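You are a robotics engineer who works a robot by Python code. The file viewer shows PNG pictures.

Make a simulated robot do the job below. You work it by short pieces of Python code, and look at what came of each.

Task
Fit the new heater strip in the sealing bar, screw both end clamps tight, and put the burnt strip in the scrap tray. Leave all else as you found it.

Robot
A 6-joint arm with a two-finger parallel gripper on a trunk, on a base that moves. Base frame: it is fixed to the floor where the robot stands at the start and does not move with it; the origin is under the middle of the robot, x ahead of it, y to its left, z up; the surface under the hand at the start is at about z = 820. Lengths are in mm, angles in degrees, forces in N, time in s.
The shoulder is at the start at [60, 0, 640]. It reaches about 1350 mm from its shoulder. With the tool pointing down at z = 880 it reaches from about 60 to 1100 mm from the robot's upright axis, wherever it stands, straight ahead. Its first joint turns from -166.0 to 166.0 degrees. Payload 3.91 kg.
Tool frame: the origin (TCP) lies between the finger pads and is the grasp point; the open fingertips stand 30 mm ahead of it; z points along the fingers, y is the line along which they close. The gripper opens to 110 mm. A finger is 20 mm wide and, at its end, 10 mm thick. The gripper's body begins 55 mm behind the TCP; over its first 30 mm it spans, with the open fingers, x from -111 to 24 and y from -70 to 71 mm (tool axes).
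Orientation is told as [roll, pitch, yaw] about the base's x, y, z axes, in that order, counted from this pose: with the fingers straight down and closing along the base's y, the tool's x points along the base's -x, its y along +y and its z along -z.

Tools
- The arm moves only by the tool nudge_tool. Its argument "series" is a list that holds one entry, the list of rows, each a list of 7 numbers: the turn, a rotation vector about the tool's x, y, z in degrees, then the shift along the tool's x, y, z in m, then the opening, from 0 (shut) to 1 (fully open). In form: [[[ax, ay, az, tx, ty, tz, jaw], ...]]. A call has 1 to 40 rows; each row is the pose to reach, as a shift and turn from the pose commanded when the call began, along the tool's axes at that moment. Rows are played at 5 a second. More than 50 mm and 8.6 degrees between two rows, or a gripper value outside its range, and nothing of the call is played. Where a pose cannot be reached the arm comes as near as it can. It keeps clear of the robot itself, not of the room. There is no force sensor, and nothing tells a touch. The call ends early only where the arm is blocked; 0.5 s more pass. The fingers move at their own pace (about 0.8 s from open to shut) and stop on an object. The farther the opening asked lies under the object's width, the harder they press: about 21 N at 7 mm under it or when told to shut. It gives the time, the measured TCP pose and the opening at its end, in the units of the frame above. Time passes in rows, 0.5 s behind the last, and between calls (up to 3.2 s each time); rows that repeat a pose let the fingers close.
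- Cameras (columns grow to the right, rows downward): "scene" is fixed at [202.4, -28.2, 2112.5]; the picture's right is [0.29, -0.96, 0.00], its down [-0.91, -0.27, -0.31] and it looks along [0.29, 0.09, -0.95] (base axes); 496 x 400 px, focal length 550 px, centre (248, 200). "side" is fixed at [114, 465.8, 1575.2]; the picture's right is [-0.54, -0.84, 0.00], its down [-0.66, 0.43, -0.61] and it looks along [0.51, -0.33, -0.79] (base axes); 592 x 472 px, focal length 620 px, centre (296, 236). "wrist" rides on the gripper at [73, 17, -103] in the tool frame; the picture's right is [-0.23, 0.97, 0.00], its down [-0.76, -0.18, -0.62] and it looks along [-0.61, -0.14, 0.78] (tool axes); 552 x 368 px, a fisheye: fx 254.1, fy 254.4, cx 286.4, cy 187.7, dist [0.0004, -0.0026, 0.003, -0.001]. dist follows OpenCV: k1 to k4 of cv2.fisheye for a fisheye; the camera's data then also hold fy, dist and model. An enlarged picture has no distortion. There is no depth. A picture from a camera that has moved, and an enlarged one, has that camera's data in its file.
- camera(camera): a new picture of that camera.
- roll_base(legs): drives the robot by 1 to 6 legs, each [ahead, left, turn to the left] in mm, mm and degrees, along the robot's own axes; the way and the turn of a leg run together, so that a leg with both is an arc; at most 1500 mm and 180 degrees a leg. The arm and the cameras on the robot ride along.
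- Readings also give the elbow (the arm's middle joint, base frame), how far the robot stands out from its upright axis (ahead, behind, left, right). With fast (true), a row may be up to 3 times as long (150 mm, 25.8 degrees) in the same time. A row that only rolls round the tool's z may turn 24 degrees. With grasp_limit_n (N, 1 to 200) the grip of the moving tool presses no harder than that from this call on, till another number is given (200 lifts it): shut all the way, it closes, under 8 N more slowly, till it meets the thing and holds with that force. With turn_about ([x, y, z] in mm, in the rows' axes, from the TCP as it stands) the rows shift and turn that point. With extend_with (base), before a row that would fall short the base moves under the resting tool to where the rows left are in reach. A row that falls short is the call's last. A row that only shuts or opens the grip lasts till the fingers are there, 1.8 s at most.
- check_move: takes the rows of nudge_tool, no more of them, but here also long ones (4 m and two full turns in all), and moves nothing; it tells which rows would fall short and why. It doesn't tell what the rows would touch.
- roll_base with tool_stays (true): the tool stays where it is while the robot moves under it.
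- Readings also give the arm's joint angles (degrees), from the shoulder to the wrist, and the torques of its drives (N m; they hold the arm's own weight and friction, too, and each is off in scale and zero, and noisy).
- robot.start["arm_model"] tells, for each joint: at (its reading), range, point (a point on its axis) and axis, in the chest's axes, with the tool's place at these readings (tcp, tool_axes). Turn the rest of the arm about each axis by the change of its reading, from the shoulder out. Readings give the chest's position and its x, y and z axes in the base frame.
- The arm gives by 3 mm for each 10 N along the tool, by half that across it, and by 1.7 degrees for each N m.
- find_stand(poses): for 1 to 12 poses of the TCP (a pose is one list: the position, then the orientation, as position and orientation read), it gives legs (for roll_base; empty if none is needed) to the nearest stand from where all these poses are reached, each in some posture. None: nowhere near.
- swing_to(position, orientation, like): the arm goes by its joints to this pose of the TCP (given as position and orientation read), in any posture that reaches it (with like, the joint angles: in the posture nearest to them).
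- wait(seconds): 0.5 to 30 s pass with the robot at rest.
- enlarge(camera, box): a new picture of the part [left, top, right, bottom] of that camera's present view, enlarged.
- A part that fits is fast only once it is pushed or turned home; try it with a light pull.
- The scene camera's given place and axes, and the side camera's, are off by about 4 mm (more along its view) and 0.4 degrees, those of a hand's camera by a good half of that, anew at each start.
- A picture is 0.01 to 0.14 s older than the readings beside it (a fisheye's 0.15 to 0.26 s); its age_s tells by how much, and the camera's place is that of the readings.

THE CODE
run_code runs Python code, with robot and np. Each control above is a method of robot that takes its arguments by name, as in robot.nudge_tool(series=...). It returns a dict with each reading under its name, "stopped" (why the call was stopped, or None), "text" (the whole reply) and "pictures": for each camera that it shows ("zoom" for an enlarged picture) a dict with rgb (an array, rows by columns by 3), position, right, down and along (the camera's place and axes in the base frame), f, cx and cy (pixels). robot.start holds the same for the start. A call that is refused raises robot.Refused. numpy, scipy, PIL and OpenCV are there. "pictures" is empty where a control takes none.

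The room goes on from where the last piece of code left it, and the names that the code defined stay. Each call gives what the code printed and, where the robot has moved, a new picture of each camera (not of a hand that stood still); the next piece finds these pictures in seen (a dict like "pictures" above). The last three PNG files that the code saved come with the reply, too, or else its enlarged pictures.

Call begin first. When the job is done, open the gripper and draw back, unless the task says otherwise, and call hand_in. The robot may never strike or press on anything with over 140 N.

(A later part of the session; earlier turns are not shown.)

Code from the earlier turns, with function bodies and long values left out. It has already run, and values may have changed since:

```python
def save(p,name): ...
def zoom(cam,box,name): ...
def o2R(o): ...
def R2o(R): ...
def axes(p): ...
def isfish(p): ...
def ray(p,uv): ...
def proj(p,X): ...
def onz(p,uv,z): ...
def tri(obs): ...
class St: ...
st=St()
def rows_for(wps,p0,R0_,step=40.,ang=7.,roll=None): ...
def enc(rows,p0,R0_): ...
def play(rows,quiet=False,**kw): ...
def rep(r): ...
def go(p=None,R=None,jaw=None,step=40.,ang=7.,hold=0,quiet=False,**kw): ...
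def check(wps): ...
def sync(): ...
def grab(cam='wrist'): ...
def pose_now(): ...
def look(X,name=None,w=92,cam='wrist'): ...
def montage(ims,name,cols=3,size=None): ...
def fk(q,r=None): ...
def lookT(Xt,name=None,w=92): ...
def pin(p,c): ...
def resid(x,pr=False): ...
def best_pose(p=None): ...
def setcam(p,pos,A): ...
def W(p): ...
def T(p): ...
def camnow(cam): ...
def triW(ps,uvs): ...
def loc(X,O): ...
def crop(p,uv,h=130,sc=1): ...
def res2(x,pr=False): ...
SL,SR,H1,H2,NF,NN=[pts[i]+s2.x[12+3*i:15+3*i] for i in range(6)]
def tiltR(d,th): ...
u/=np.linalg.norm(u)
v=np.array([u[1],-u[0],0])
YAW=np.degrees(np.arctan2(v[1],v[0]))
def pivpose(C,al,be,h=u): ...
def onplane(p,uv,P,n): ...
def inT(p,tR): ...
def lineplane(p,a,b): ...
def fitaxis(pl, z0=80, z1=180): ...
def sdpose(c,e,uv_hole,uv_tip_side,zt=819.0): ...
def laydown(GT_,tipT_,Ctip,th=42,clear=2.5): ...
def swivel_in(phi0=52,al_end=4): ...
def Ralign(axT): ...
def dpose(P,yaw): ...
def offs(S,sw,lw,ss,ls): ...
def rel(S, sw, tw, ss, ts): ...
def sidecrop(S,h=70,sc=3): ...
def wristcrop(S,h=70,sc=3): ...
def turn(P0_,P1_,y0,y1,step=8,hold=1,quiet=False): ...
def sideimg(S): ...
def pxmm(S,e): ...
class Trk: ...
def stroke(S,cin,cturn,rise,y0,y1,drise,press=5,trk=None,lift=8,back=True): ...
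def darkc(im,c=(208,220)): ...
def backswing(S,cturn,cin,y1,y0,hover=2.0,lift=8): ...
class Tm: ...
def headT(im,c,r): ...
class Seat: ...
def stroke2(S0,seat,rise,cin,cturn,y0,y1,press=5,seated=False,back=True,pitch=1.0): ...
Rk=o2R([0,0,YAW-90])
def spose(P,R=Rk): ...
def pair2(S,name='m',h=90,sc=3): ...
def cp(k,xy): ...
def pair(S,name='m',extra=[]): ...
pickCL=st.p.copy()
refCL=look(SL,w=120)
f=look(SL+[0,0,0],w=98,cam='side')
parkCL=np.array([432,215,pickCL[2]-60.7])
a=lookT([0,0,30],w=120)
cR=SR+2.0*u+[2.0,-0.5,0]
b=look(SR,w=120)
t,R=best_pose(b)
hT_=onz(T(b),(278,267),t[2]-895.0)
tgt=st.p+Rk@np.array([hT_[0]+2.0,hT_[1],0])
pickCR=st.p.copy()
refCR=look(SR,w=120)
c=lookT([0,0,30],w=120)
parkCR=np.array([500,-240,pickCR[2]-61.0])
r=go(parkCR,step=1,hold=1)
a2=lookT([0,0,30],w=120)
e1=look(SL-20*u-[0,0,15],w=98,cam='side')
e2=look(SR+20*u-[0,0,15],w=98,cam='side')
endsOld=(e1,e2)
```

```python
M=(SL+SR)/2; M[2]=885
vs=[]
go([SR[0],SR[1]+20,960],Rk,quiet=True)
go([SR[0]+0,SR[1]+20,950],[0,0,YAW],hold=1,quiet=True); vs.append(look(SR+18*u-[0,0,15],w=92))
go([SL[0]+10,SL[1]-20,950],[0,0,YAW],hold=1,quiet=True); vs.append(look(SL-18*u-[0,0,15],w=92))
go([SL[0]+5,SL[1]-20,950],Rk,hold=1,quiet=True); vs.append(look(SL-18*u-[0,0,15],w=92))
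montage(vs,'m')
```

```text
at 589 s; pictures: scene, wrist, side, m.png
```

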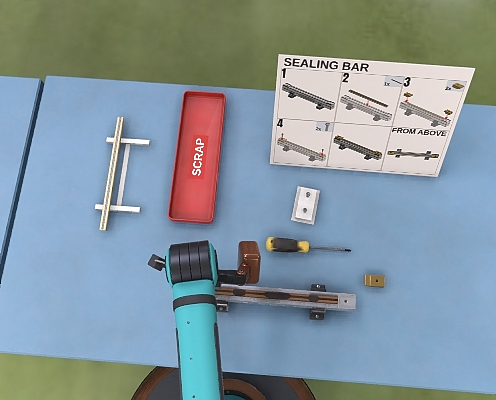

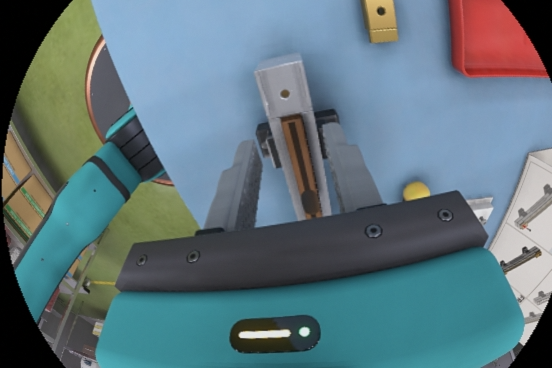

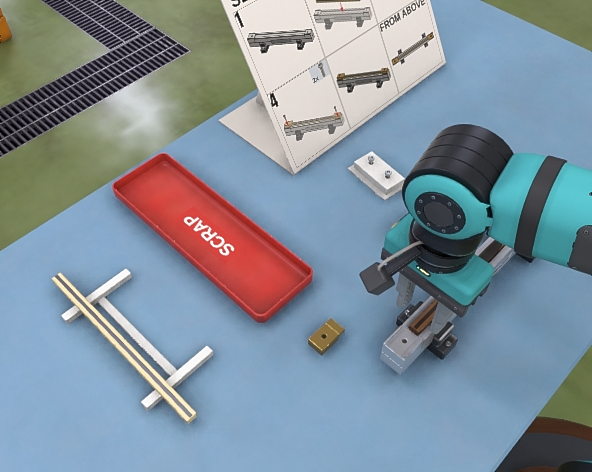

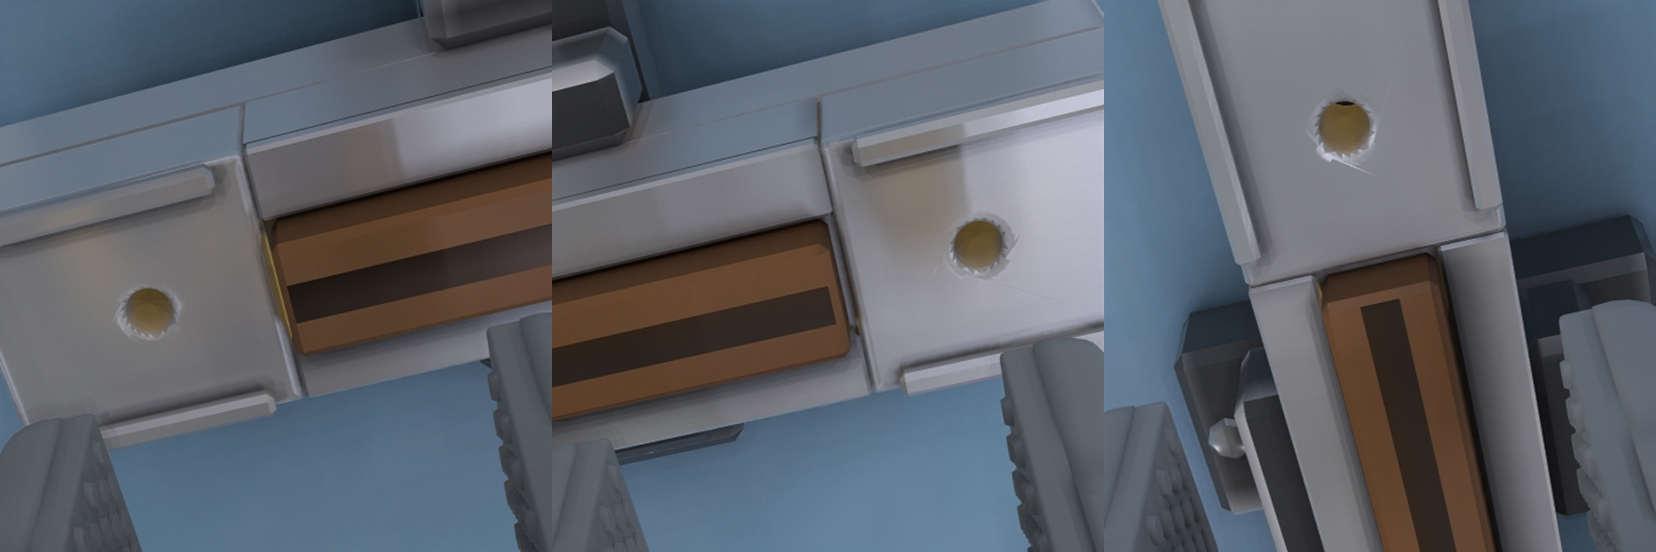

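```python
e1,e2=endsOld
TL,er=triW([vs[1],vs[2],e1],[(430,246),(241,128),(234,311)]); print('holeL',TL,loc(TL,SL),er)
WL,er=triW([vs[1],vs[2],e1],[(280,305),(276,302),(297,229)]); print('wireL',WL,loc(WL,TL),er)
X,er=triW([vs[1],vs[2]],[(280,214),(210,278)]); print('groove near',loc(X,TL),er)
print('groove near/far',loc(onz(W(vs[2]),(210,278),880),onz(W(vs[2]),(241,128),880)),loc(onz(W(vs[2]),(336,244),880),onz(W(vs[2]),(241,128),880)))
print('strip sides',loc(onz(W(vs[2]),(218,300),883),onz(W(vs[2]),(241,128),880)),loc(onz(W(vs[2]),(338,280),883),onz(W(vs[2]),(241,128),880)))
TR,er=triW([vs[0],e2],[(149,313),(333,198)]); print('holeR',TR,loc(TR,SR),er)
WR,er=triW([vs[0],e2],[(293,305),(302,220)]); print('wireR',WR,loc(WR,TR),er,np.linalg.norm(WL-WR))
go([M[0]+1.8,M[1]-0.3,960],Rk,jaw=0.27,quiet=True); go([M[0]+1.8,M[1]-0.3,925],Rk,step=10,hold=2)
b=look(M,w=120); f=look(M,w=200,cam='side'); montage([b,f],'m',cols=2)
t,R=best_pose(b); print(t,proj(T(b),[0,0,t[2]-887]))
```

```text
holeL [349.19 151.85 881.18] [  1.42  -0.65 881.18] [0.5  0.81 0.6 ]
wireL [353.41 133.11 889.63] [-19.21   0.1  889.63] [0.49 0.44 0.38]
groove near [-17.3   -7.92 881.59] [0.56 0.56]
groove near/far [-17.41  -8.22 880.  ] [-16.66   8.35 880.  ]
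strip sides [-19.25  -7.56 883.  ] [-20.09   7.8  883.  ]
holeR [ 422.08 -176.54  881.28] [  0.66   0.12 881.28] [0.26 0.26]
wireR [ 418.   -158.05  888.66] [ 18.94  -0.01 888.66] [0.36 0.36] 298.24070391935413
pos [385.7, -13.1, 925.2] ori [-0.3, 0.1, -77.7] grip 29.8 err [-2.22  0.51  0.2 ] [ 0.03  0.31 -0.08] q [2.2, -26.1, 0.0, 127.3, 0.0, 78.9, 75.4]
[385.97 -13.01 925.51] [269.46 288.35]
at 591 s; pictures: scene, wrist, side, m.png
```

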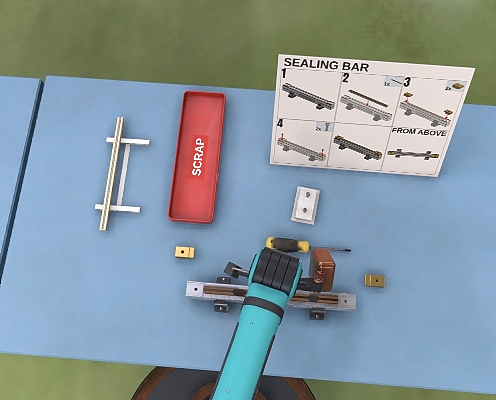

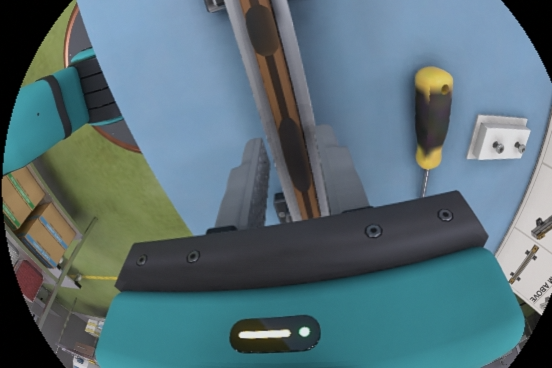

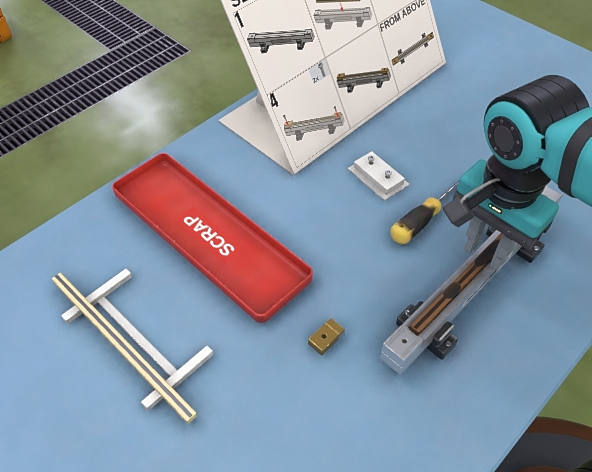

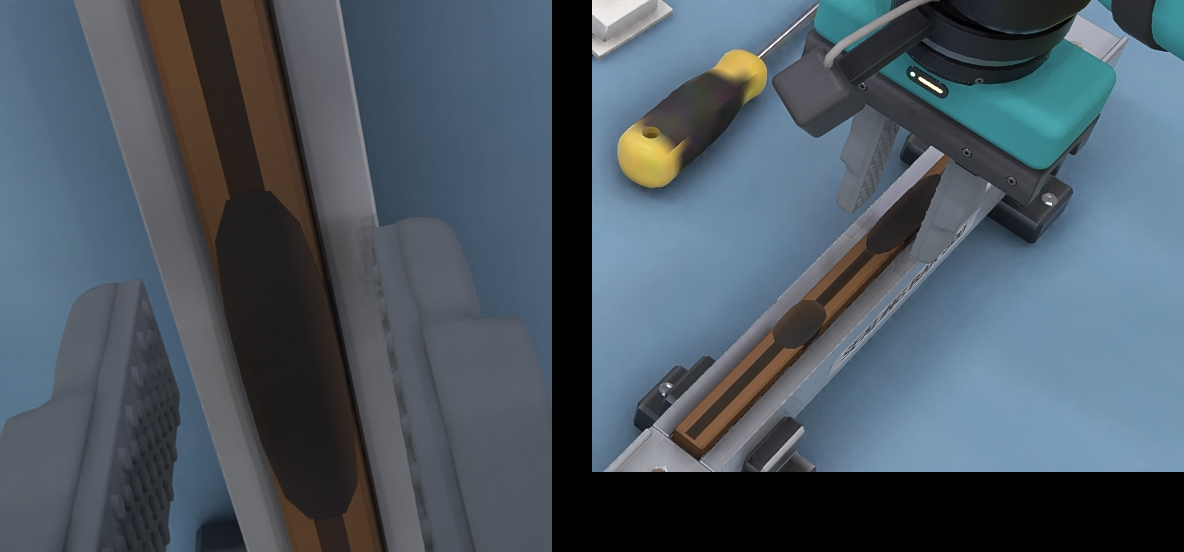

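```python
go([M[0]+1.8,M[1]-0.3,912.0],Rk,step=4,hold=1)
go(jaw=0.0,hold=4); pickS=st.p.copy(); refS=dict(grab(),cam='wrist',tcp=pose_now())
go(st.p+[0,0,10],step=2,hold=1,quiet=True); go(st.p+[0,0,30],step=8,hold=1)
f=look(M+[0,0,20],w=300,cam='side'); g=look(M,w=200,cam='scene'); montage([f,g],'m',cols=2)
```

```text
pos [386.7, -12.5, 913.1] ori [-0.3, 0.1, -77.7] grip 29.8 err [-1.22  1.11  1.1 ] [ 0.03  0.31 -0.08] q [2.4, -25.9, 0.0, 128.6, 0.0, 77.5, 75.3]
pos [387.1, -12.6, 913.1] ori [-0.4, 0.1, -77.7] grip 14.3 err [-0.82  1.01  1.1 ] [ 0.01  0.41 -0.08] q [2.4, -25.8, 0.0, 128.5, 0.0, 77.6, 75.3]
pos [386.5, -12.6, 952.1] ori [-0.3, 0.1, -77.7] grip 14.3 err [-1.42  1.01  0.1 ] [ 0.03  0.31 -0.08] q [2.3, -26.3, 0.0, 124.7, 0.0, 81.8, 75.4]
at 597 s; pictures: scene, wrist, side, m.png
```

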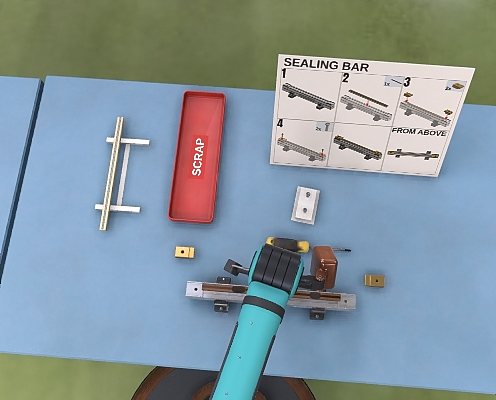

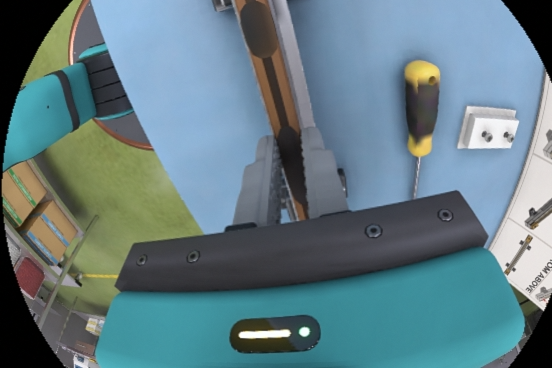

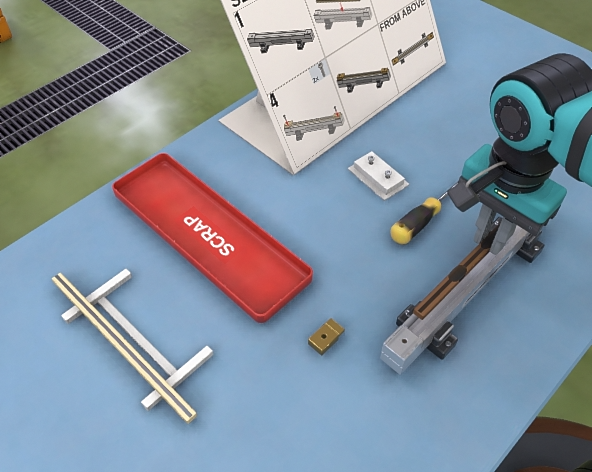

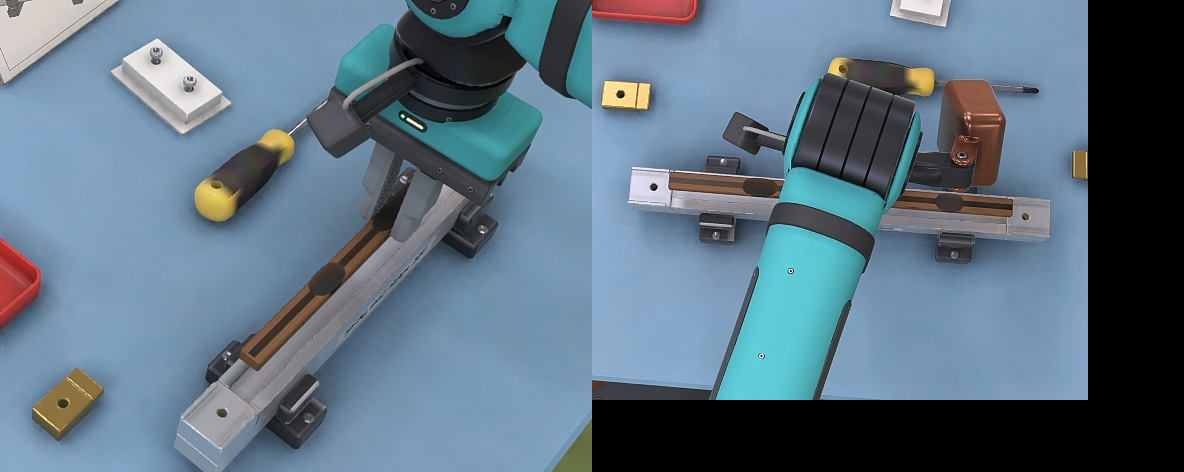

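```python
go([400,0,1000],Rk,quiet=True); go([470,200,1000],[0,0,YAW-30],quiet=True); go([560,240,1000],[0,0,12.7],quiet=True)
go([676,259.5,990],[0,0,12.7],quiet=True); go([676,259.5,895],[0,0,12.7],step=20,hold=1)
f=look([676,259,850],w=300,cam='side'); g=look([676,259,850],w=220,cam='scene'); montage([f,g],'m',cols=2)
```

```text
pos [673.9, 261.9, 895.9] ori [0.3, 0.1, 12.6] grip 14.3 err [-2.1  2.4  0.9] [ 0.27  0.16 -0.1 ] q [-22.9, 8.0, 0.0, 99.1, 0.3, 72.7, 10.2]
at 606 s; pictures: scene, wrist, side, m.png
```

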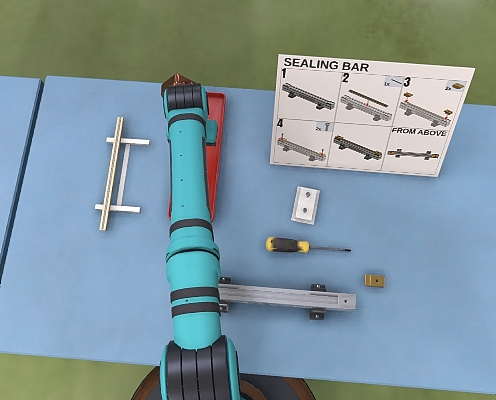

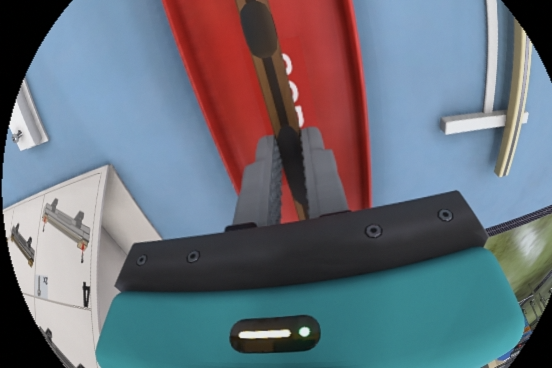

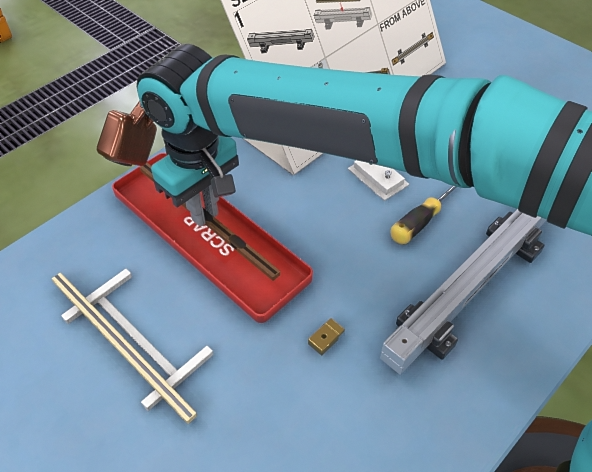

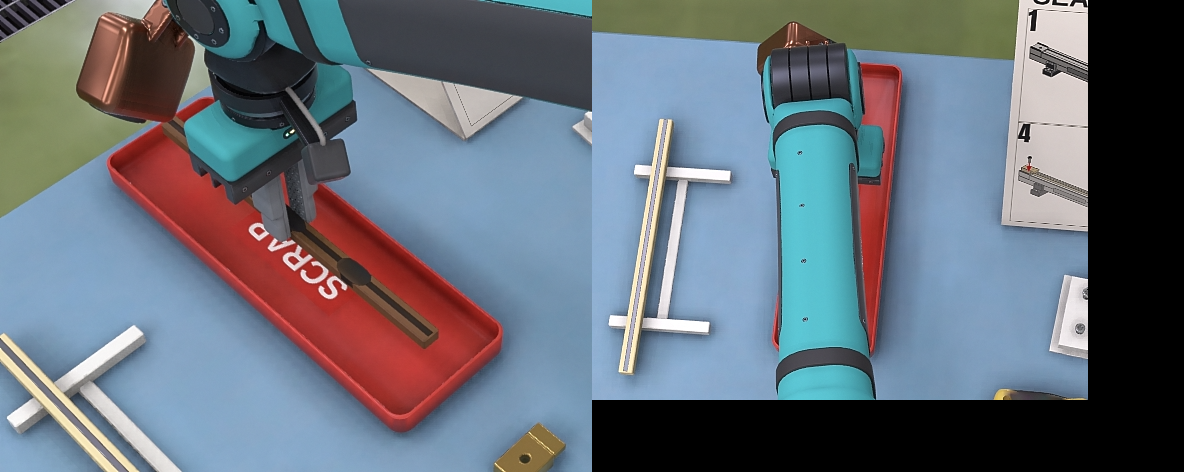

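```python
for z in (863,860,858,856):
    r=go([677,259.5,z],step=8,hold=1); print(r['joint torques'])
    if r['joint torques'][3]>-22.6: break
go(jaw=0.27,hold=3,quiet=True)
go(st.p+[0,0,30],step=8,quiet=True); go(st.p+[0,0,90],quiet=True)
nd=NF-NN; nd[2]=0; nd/=np.linalg.norm(nd); NY=np.degrees(np.arctan2(nd[1],nd[0])); NM=(NF+NN)/2; print(NY,NM)
Rn=o2R([0,0,NY])
go([NM[0]+2,NM[1]-1,970],Rn,quiet=True); go([NM[0]+2,NM[1]-1,885],Rn,step=15,hold=2)
b=look(NM,w=160); f=look([676,259,830],w=300,cam='side'); montage([b,f],'m',cols=2)
t,R=best_pose(b); print(t,proj(T(b),[0,0,t[2]-841.4]),proj(T(b),[40,0,t[2]-841.4]))
```

```text
pos [677.3, 260.5, 863.9] ori [0.3, 0.1, 12.6] grip 14.3 err [0.3 1.  0.9] [ 0.27  0.16 -0.1 ] q [-22.7, 8.8, 0.0, 101.6, 0.3, 69.5, 10.0]
[-2.77, -37.39, 0.68, -24.45, 0.41, 0.19, 0.15]
pos [676.4, 260.0, 860.2] ori [0.3, 0.1, 12.6] grip 14.3 err [-0.6  0.5  0.2] [ 0.27  0.16 -0.1 ] q [-22.8, 8.8, 0.0, 102.0, 0.3, 69.0, 10.1]
[-3.77, -37.17, 1.08, -24.43, 0.45, 0.21, 0.13]
pos [676.3, 259.8, 860.0] ori [0.3, 0.1, 12.6] grip 14.3 err [-0.7  0.3  2. ] [ 0.27  0.16 -0.1 ] q [-22.7, 8.8, 0.0, 102.0, 0.4, 69.0, 10.0]
[-2.57, -33.31, 1.29, -22.41, 0.15, 0.48, 0.11]
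12.796641095854923 [570.73 449.9  841.4 ]
pos [570.4, 448.8, 884.0] ori [0.1, 0.0, 12.6] grip 29.1 err [-2.33 -0.1  -1.  ] [ 0.1   0.02 -0.2 ] q [-41.3, 9.4, 0.0, 98.5, 0.1, 71.9, 28.7]
[571.52 449.21 884.01] [265.99 289.38] [215.73  84.68]
at 615 s; pictures: scene, wrist, side, m.png
```

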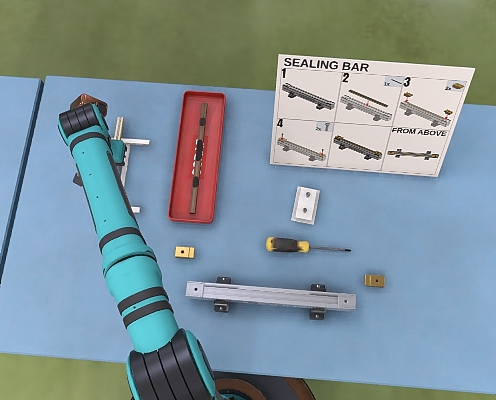

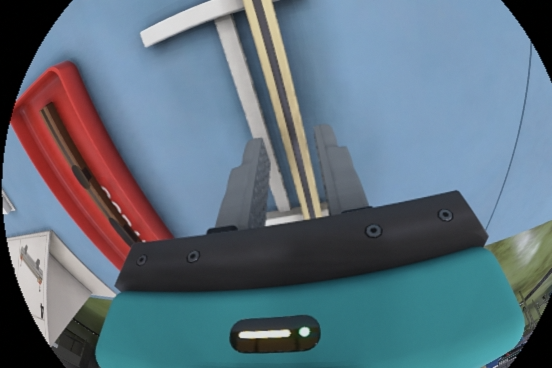

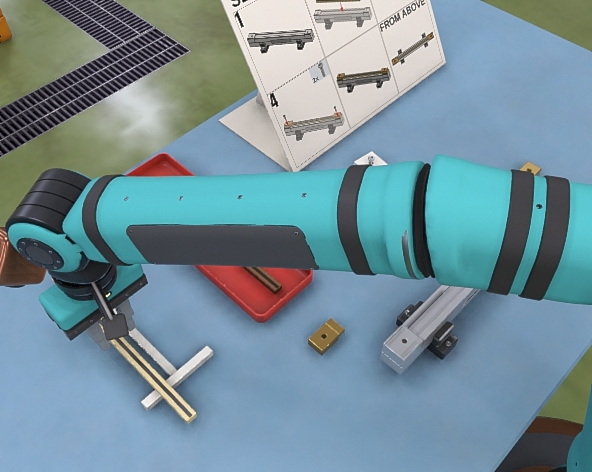

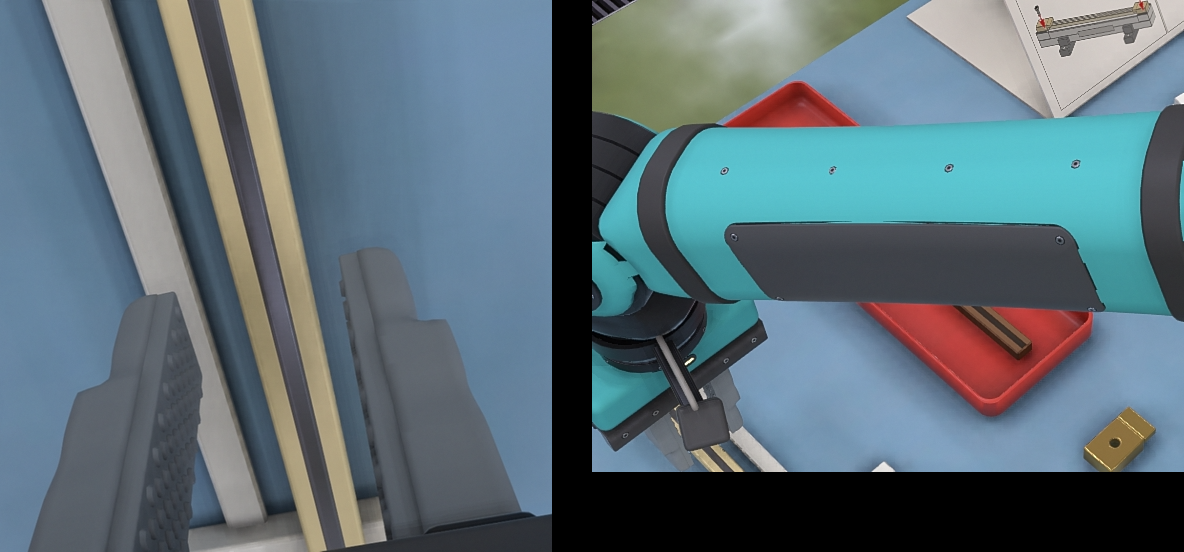

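```python
tgt=st.p+Rn@np.array([0,1.7,0]); tgt[2]=st.p[2]-(884.3-865.4)
go(tgt,Rn,step=5,hold=1)
go(jaw=0.0,hold=4); a=lookT([20,0,25],w=160)
go(st.p+[0,0,10],step=2,hold=1,quiet=True); go(st.p+[0,0,40],step=10,hold=1)
b=lookT([20,0,25],w=160); montage([a,b],'m',cols=2)
```

```text
pos [570.3, 450.4, 865.5] ori [0.1, 0.0, 12.6] grip 29.1 err [-2.06 -0.16 -0.6 ] [ 0.1   0.02 -0.2 ] q [-41.5, 9.9, 0.0, 100.0, 0.1, 70.0, 28.8]
pos [570.5, 450.3, 865.4] ori [0.0, 0.1, 12.6] grip 14.5 err [-1.86 -0.26 -0.7 ] [-0.02  0.1  -0.2 ] q [-41.5, 9.9, 0.0, 99.9, 0.1, 70.1, 28.8]
pos [572.6, 450.7, 915.6] ori [0.0, 0.0, 12.6] grip 14.5 err [ 0.24  0.14 -0.5 ] [ 0.   0.  -0.2] q [-41.4, 8.9, 0.0, 95.7, 0.1, 75.2, 28.8]
at 621 s; pictures: scene, wrist, side, m.png
```

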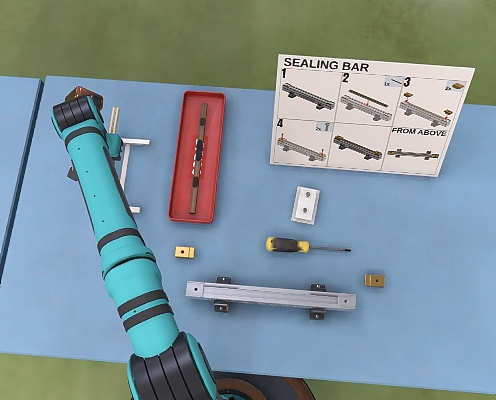

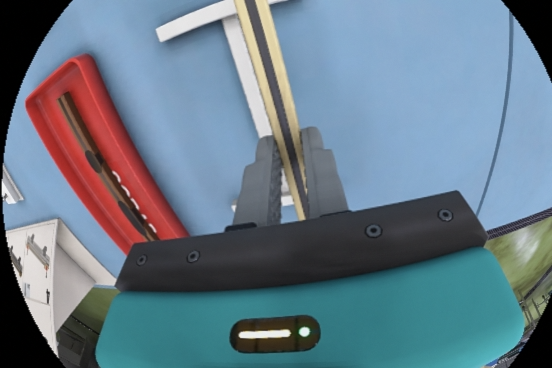

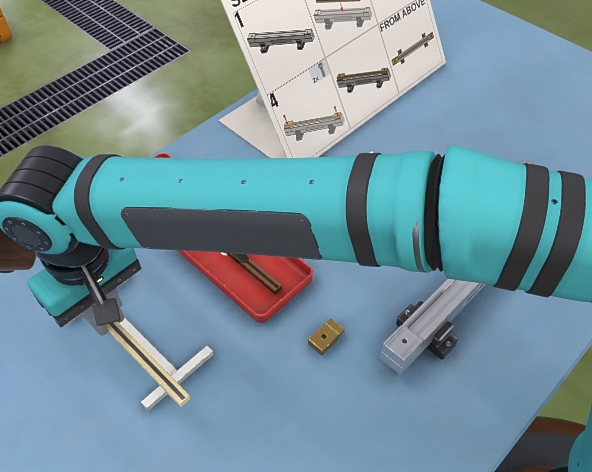

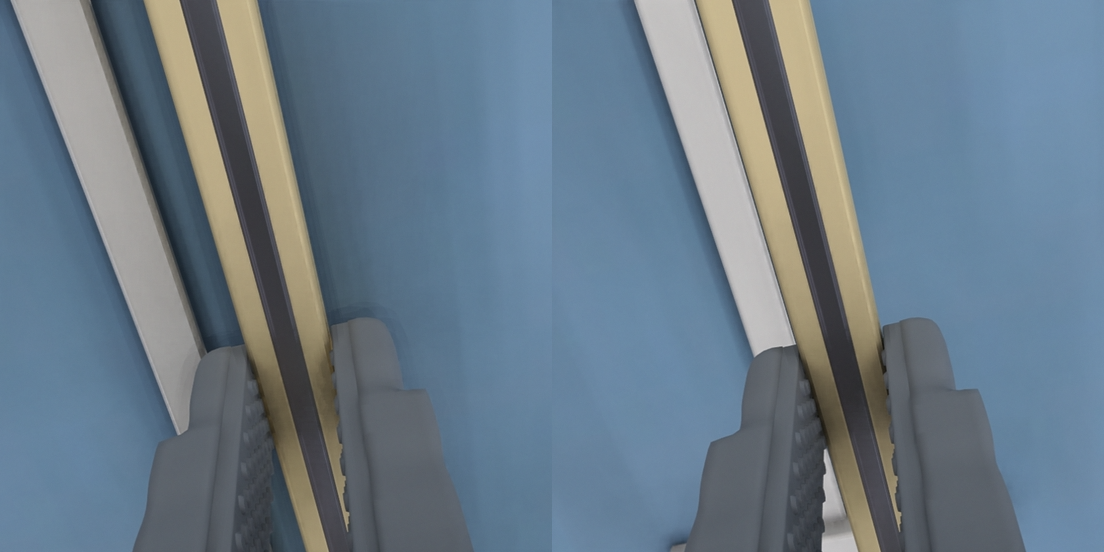

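```python
go(st.p+[0,0,85],quiet=True); go([470,200,1000],[0,0,YAW-45],quiet=True); go([400,10,1000],Rk,quiet=True)
hov=np.array([pickS[0]-0.5,pickS[1]+0.3,923.5])
go(hov+[0,0,25],Rk,step=20,quiet=True); go(hov,Rk,step=6,hold=2)
def ends(name='m',zt=898):
    out=[];ims=[]
    for cam,w,sc in (('side',98,2),('scene',82,2.6)):
        for X in (TL-19*u,TR+19*u):
            X=np.array([X[0],X[1],886.]); p=look(X,w=w,cam=cam); uv=np.round(proj(W(p),X)); h=260/sc; out.append((p,uv,h,sc)); ims.append(crop(p,uv,h,sc))
    montage(ims,name,cols=2); st.en=out
def ep(k,xy): p,uv,h,sc=st.en[k]; return W(p),uv+np.array(xy)/sc-h
ends()
```

```text
pos [385.9, -12.4, 923.7] ori [0.0, 0.1, -77.8] grip 14.5 err [-1.52  0.91  0.2 ] [ 0.1   0.02 -0.18] q [2.3, -26.2, 0.0, 127.6, 0.0, 78.5, 75.4]
at 629 s; pictures: scene, wrist, side, m.png
```

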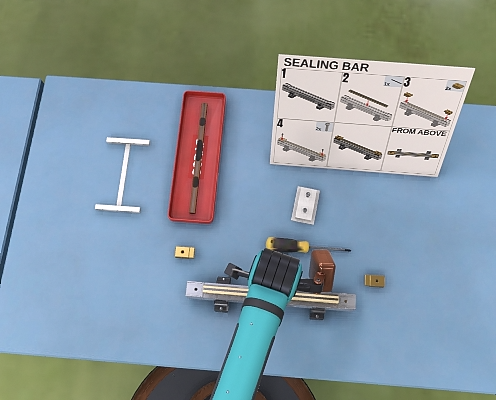

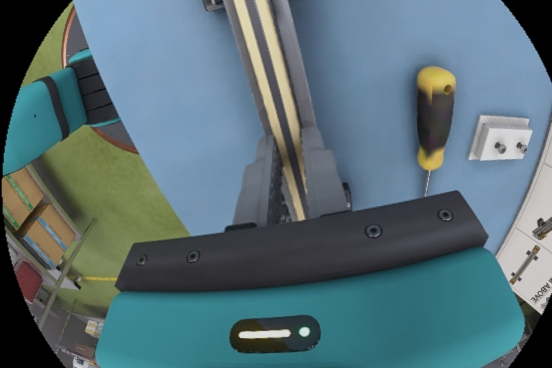

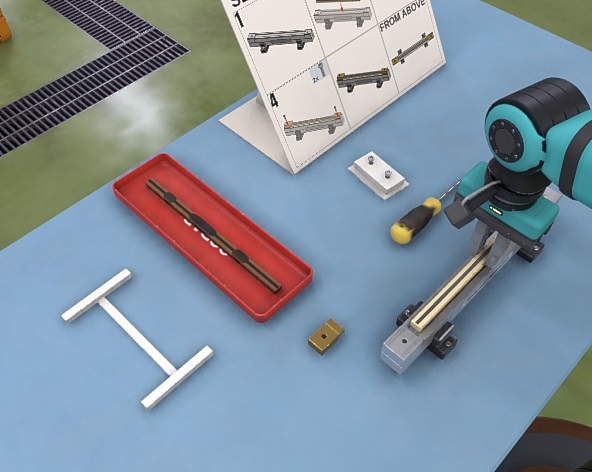

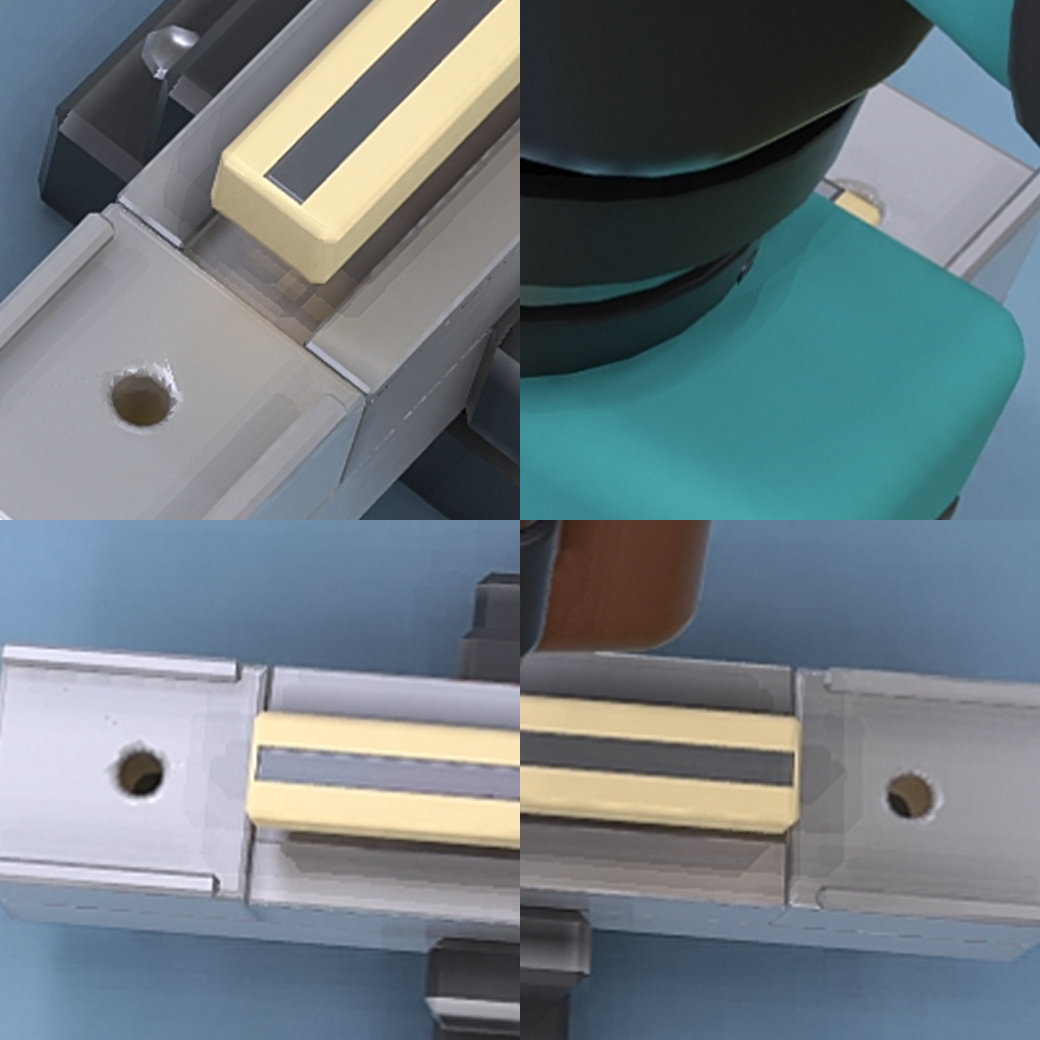

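```python
hL,er=tri([ep(0,(143,397)),ep(2,(141,253))]); wL,er2=tri([ep(0,(285,190)),ep(2,(258,242))]); print(hL,er,loc(wL,hL),er2)
hR=onz(*ep(3,(392,275)),hL[2]); 
for z in (897,900,903): print(z,loc(onz(*ep(3,(274,249)),z),hR))
X,er=tri([ep(1,(322,190)),ep(3,(273,266))]); print(loc(X,hR),er)
print(hR,np.linalg.norm(hL-hR))
```

```text
[349.85 150.81 879.45] [0.17 0.17] [-18.61  -0.25 899.99] [0.29 0.29]
897 [ 19.26  -0.26 897.  ]
900 [ 19.7  -0.7 900. ]
903 [ 20.13  -1.15 903.  ]
[ 19.99  -3.36 901.63] [0.05 0.05]
[ 422.42 -177.2   879.45] 335.93418960818997
at 629 s; pictures: none, as the robot has not moved
```

```python
p=st.p-0.55*u+0.45*v
r=go(p-[0,0,5],step=1.5,hold=2); print(r['joint torques']); ends('n')
r=go(p-[0,0,12],step=1.2,hold=2); print(r['joint torques']); ends('m')
```

```text
pos [387.9, -13.1, 919.0] ori [0.0, 0.1, -77.7] grip 14.5 err [-0.07  0.65  0.5 ] [ 0.1   0.02 -0.08] q [2.4, -26.1, 0.0, 128.0, 0.0, 78.1, 75.3]
[-2.06, -1.14, 0.48, -24.3, 0.21, 0.15, 0.22]
pos [386.6, -14.5, 911.6] ori [0.0, 0.2, -77.7] grip 14.5 err [-1.37 -0.75  0.1 ] [ 0.2   0.04 -0.08] q [2.4, -25.9, 0.0, 128.6, 0.1, 77.3, 75.2]
[-3.64, 0.28, 1.26, -24.4, 0.1, -0.04, 0.35]
at 632 s; pictures: scene, wrist, side, n.png, m.png
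```

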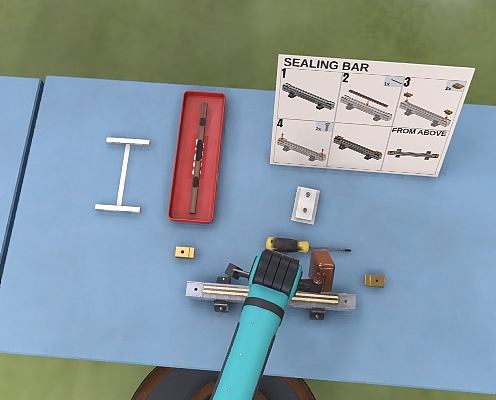

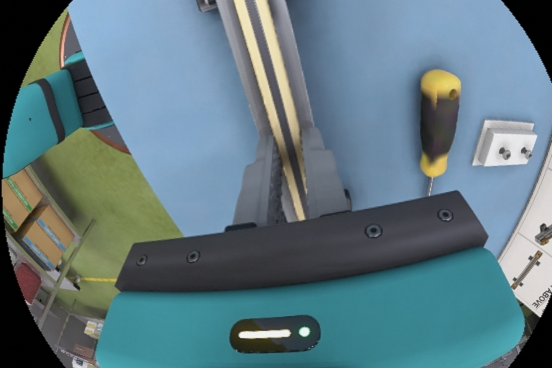

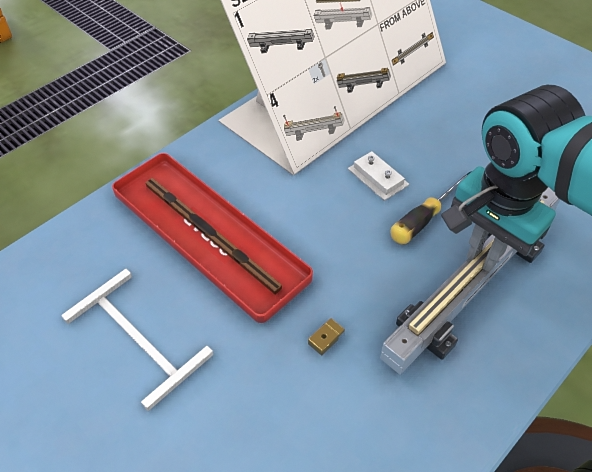

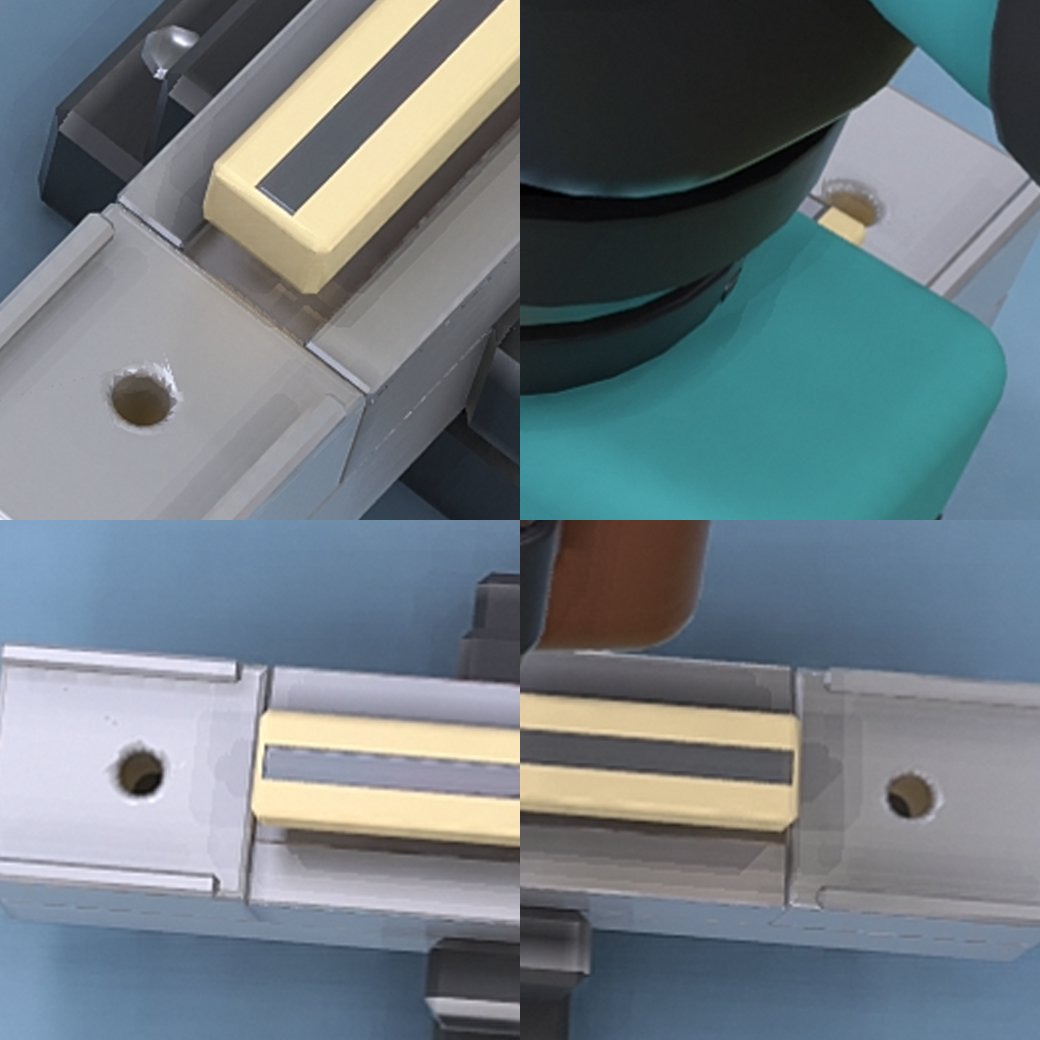

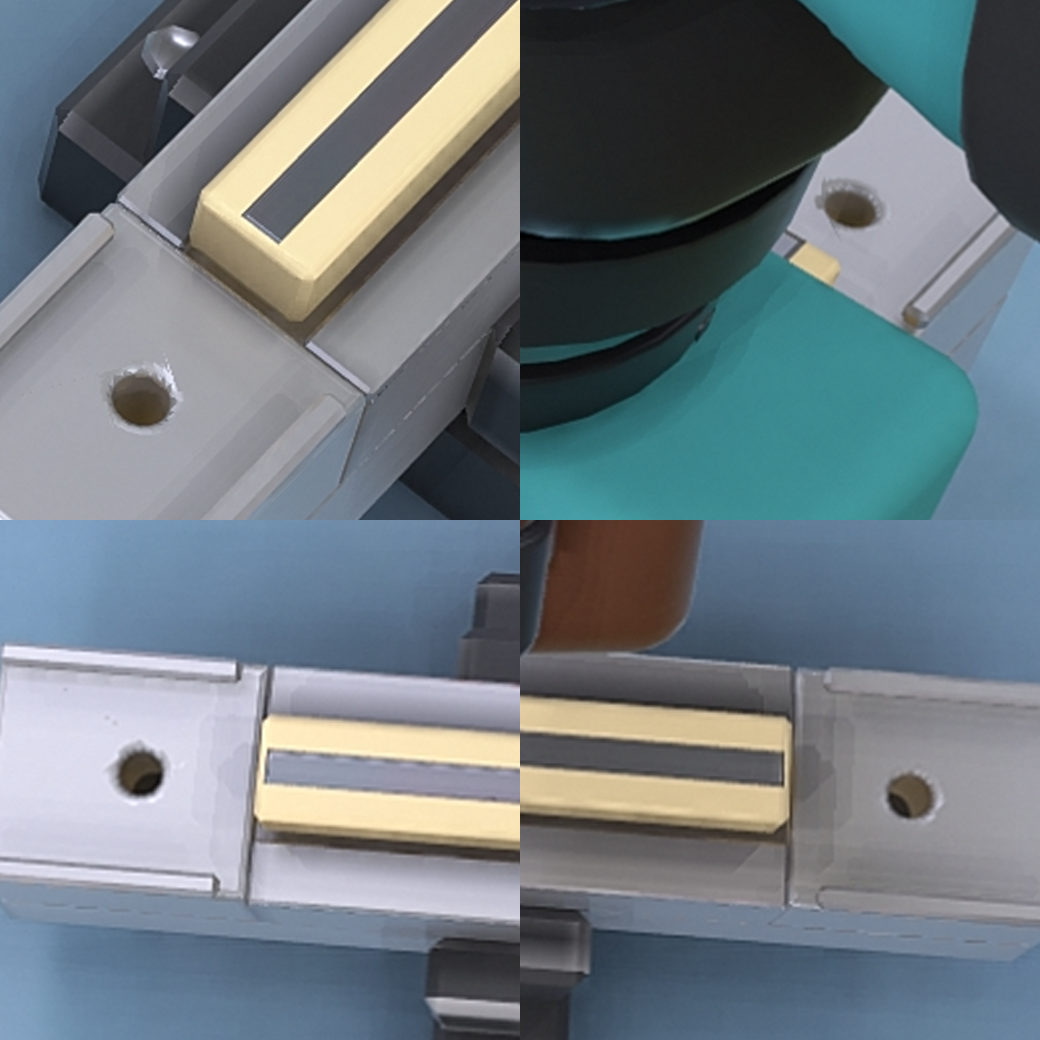

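```python
wL,er2=tri([ep(0,(265,228)),ep(2,(268,246))]); print(loc(wL,hL),er2)
print(loc(onz(*ep(3,(263,249)),wL[2]),hR))
print('old px',(297,229),'new px',ep(0,(265,228))[1]-np.array([st.en[0][0]['cx'],st.en[0][0]['cy']])+np.array([endsOld[0]['cx'],endsOld[0]['cy']]), pxmm(SL,e1)/3)
print('old R',(302,220),'new corner',ep(1,(283,243))[1]-np.array([st.en[1][0]['cx'],st.en[1][0]['cy']])+np.array([endsOld[1]['cx'],endsOld[1]['cy']]), pxmm(SR,e2)/3)
```

```text
[-19.07   0.8  890.13] [0.25 0.25]
[ 19.82   0.63 890.13]
old px (297, 229) new px [287.6 216.8] [ 0.69 -2.4 ]
old R (302, 220) new corner [309.5 217.4] [ 1.33 -2.78]
at 632 s; pictures: none, as the robot has not moved
```

```python
r=go(st.p-0.8*v-0.3*u,hold=1)
r=go(st.p-[0,0,2.0],step=1,hold=2); print(r['joint torques']); ends('n')
go(jaw=0.2,hold=3,quiet=True); go(st.p+[0,0,20],step=5,quiet=True); go(st.p+[0,0,70],jaw=0.36,quiet=True)
go([parkCL[0],parkCL[1],1000],quiet=True,hold=1)
ends('m')
```

```text
pos [386.4, -14.8, 911.3] ori [0.0, 0.1, -77.7] grip 14.5 err [-0.86 -0.59 -0.2 ] [ 0.1   0.02 -0.08] q [2.4, -26.0, 0.0, 128.6, 0.0, 77.3, 75.3]
pos [387.1, -16.3, 909.7] ori [0.0, 0.2, -77.7] grip 14.5 err [-0.16 -2.09  0.2 ] [ 0.2   0.04 -0.08] q [2.5, -26.0, 0.0, 128.9, 0.1, 77.1, 75.2]
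[-2.96, -0.15, 0.87, -24.14, 0.24, 0.28, 0.34]
at 639 s; pictures: scene, wrist, side, n.png, m.png
```

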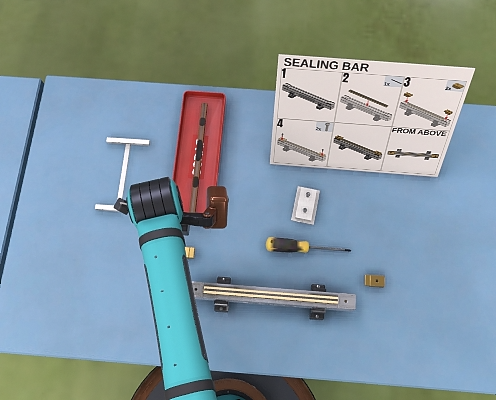

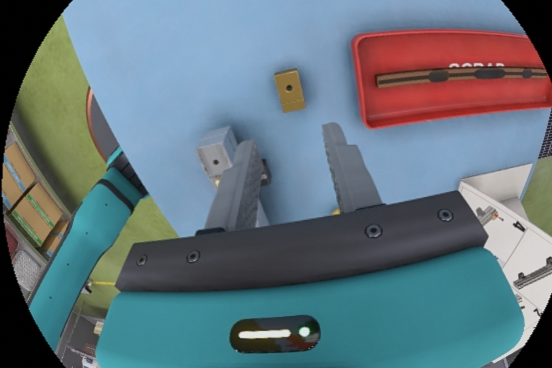

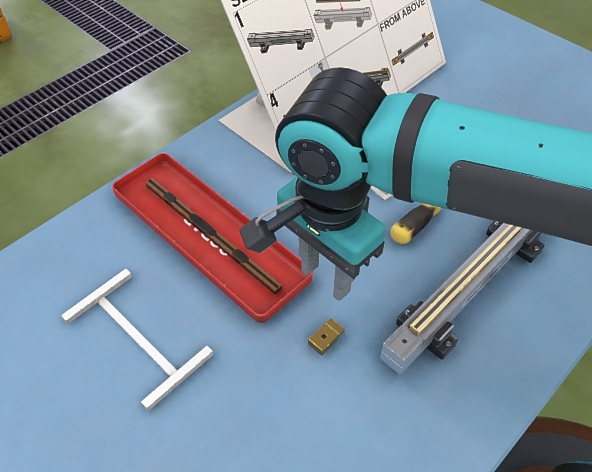

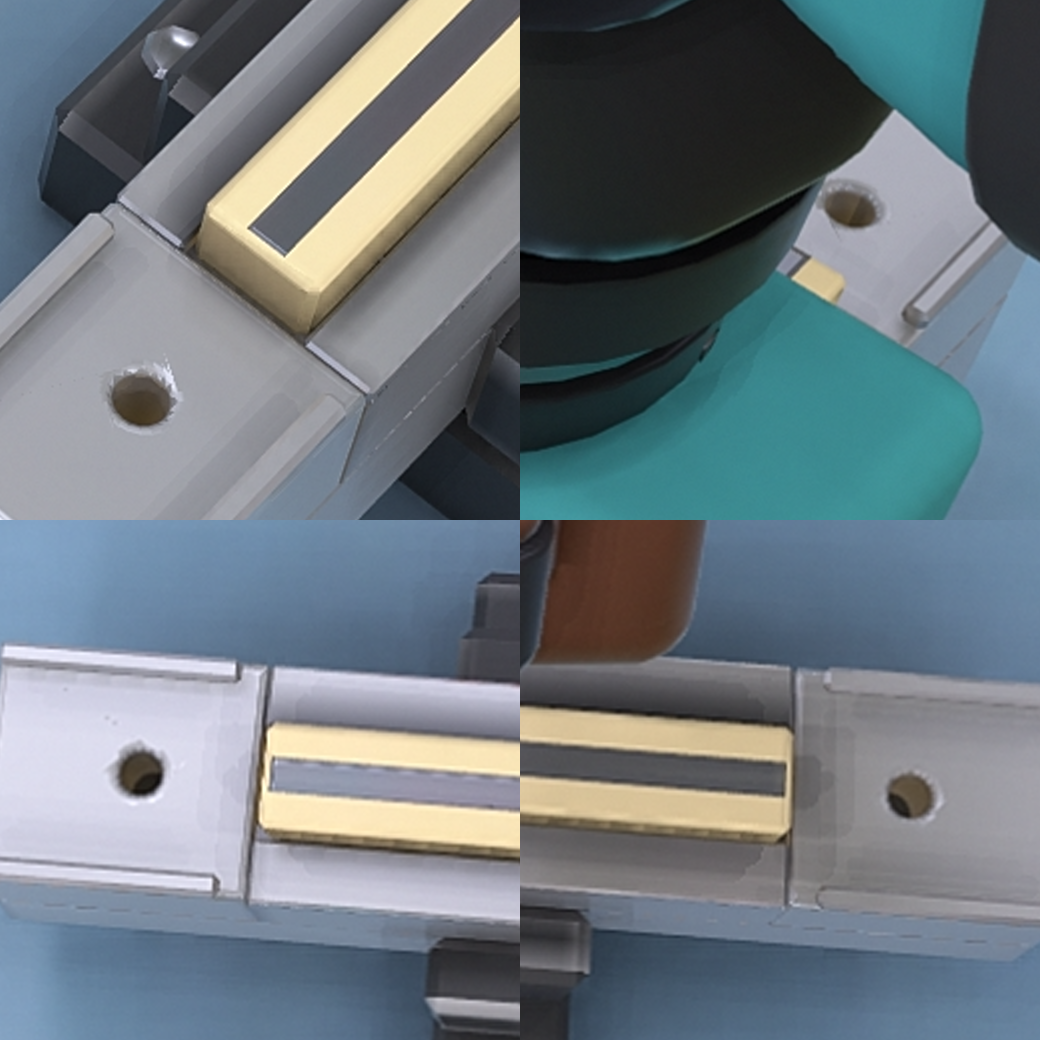

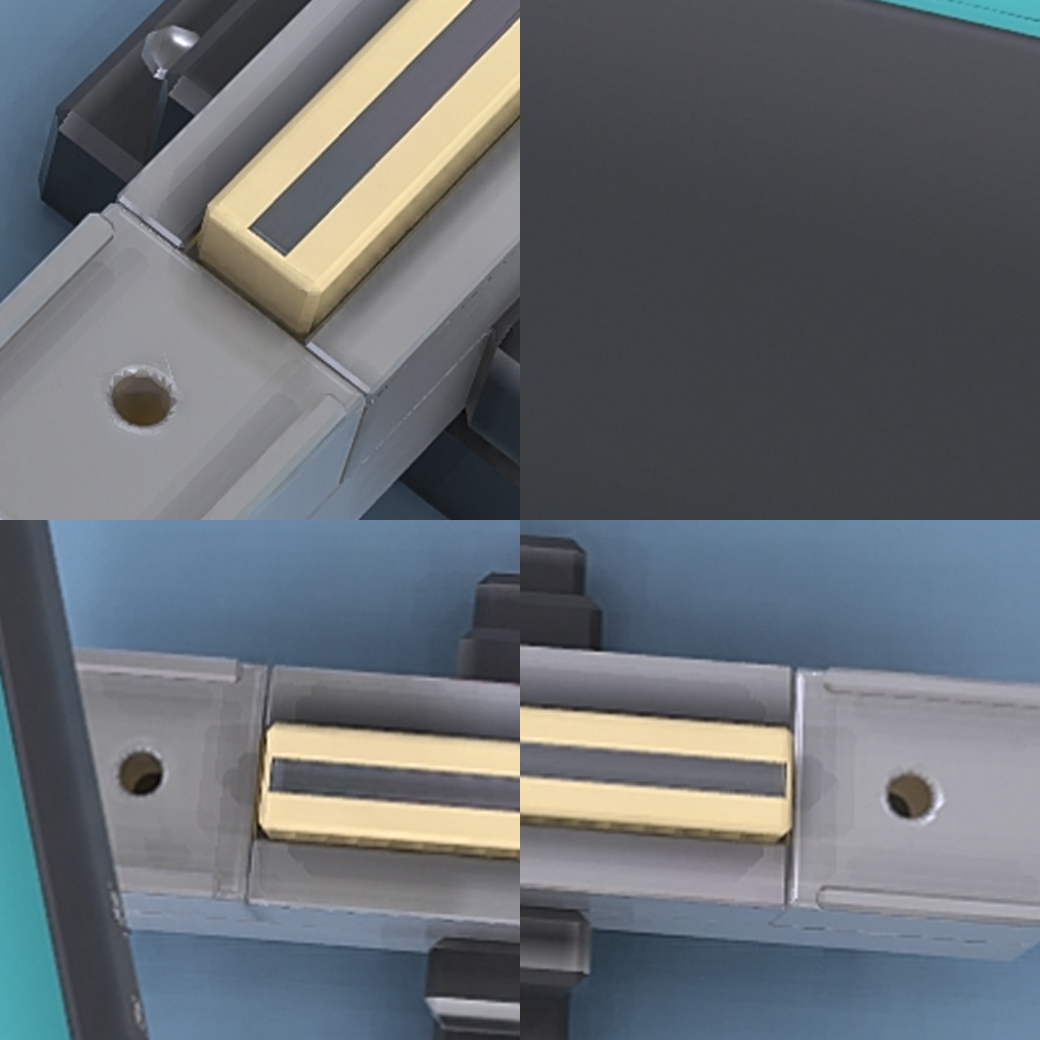

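```python
vn=[]
go([SL[0]+10,SL[1]-20,1000],[0,0,YAW],quiet=True)
go([SL[0]+10,SL[1]-20,950],[0,0,YAW],hold=1,quiet=True); vn.append(look(SL-18*u-[0,0,15],w=92))
go([SR[0]+0,SR[1]+20,950],[0,0,YAW],hold=1,quiet=True); vn.append(look(SR+18*u-[0,0,15],w=92))
go([parkCR[0],parkCR[1],1000],Rk,quiet=True,hold=1)
n1=look(SL-20*u-[0,0,15],w=98,cam='side'); n2=look(SR+20*u-[0,0,15],w=98,cam='side')
print(n1['cx'],e1['cx'],n1['cy'],e1['cy'])
montage([crop(e1,(290,240),70,3),crop(n1,(290,240),70,3),crop(e2,(300,230),70,3),crop(n2,(300,230),70,3)],'m',cols=4)
montage([vs[1],vn[0],vs[0],vn[1]],'n',cols=4,size=420)
```

```text
-422.9 -422.9 -325.8 -325.8
at 650 s; pictures: scene, wrist, side, m.png, n.png
```

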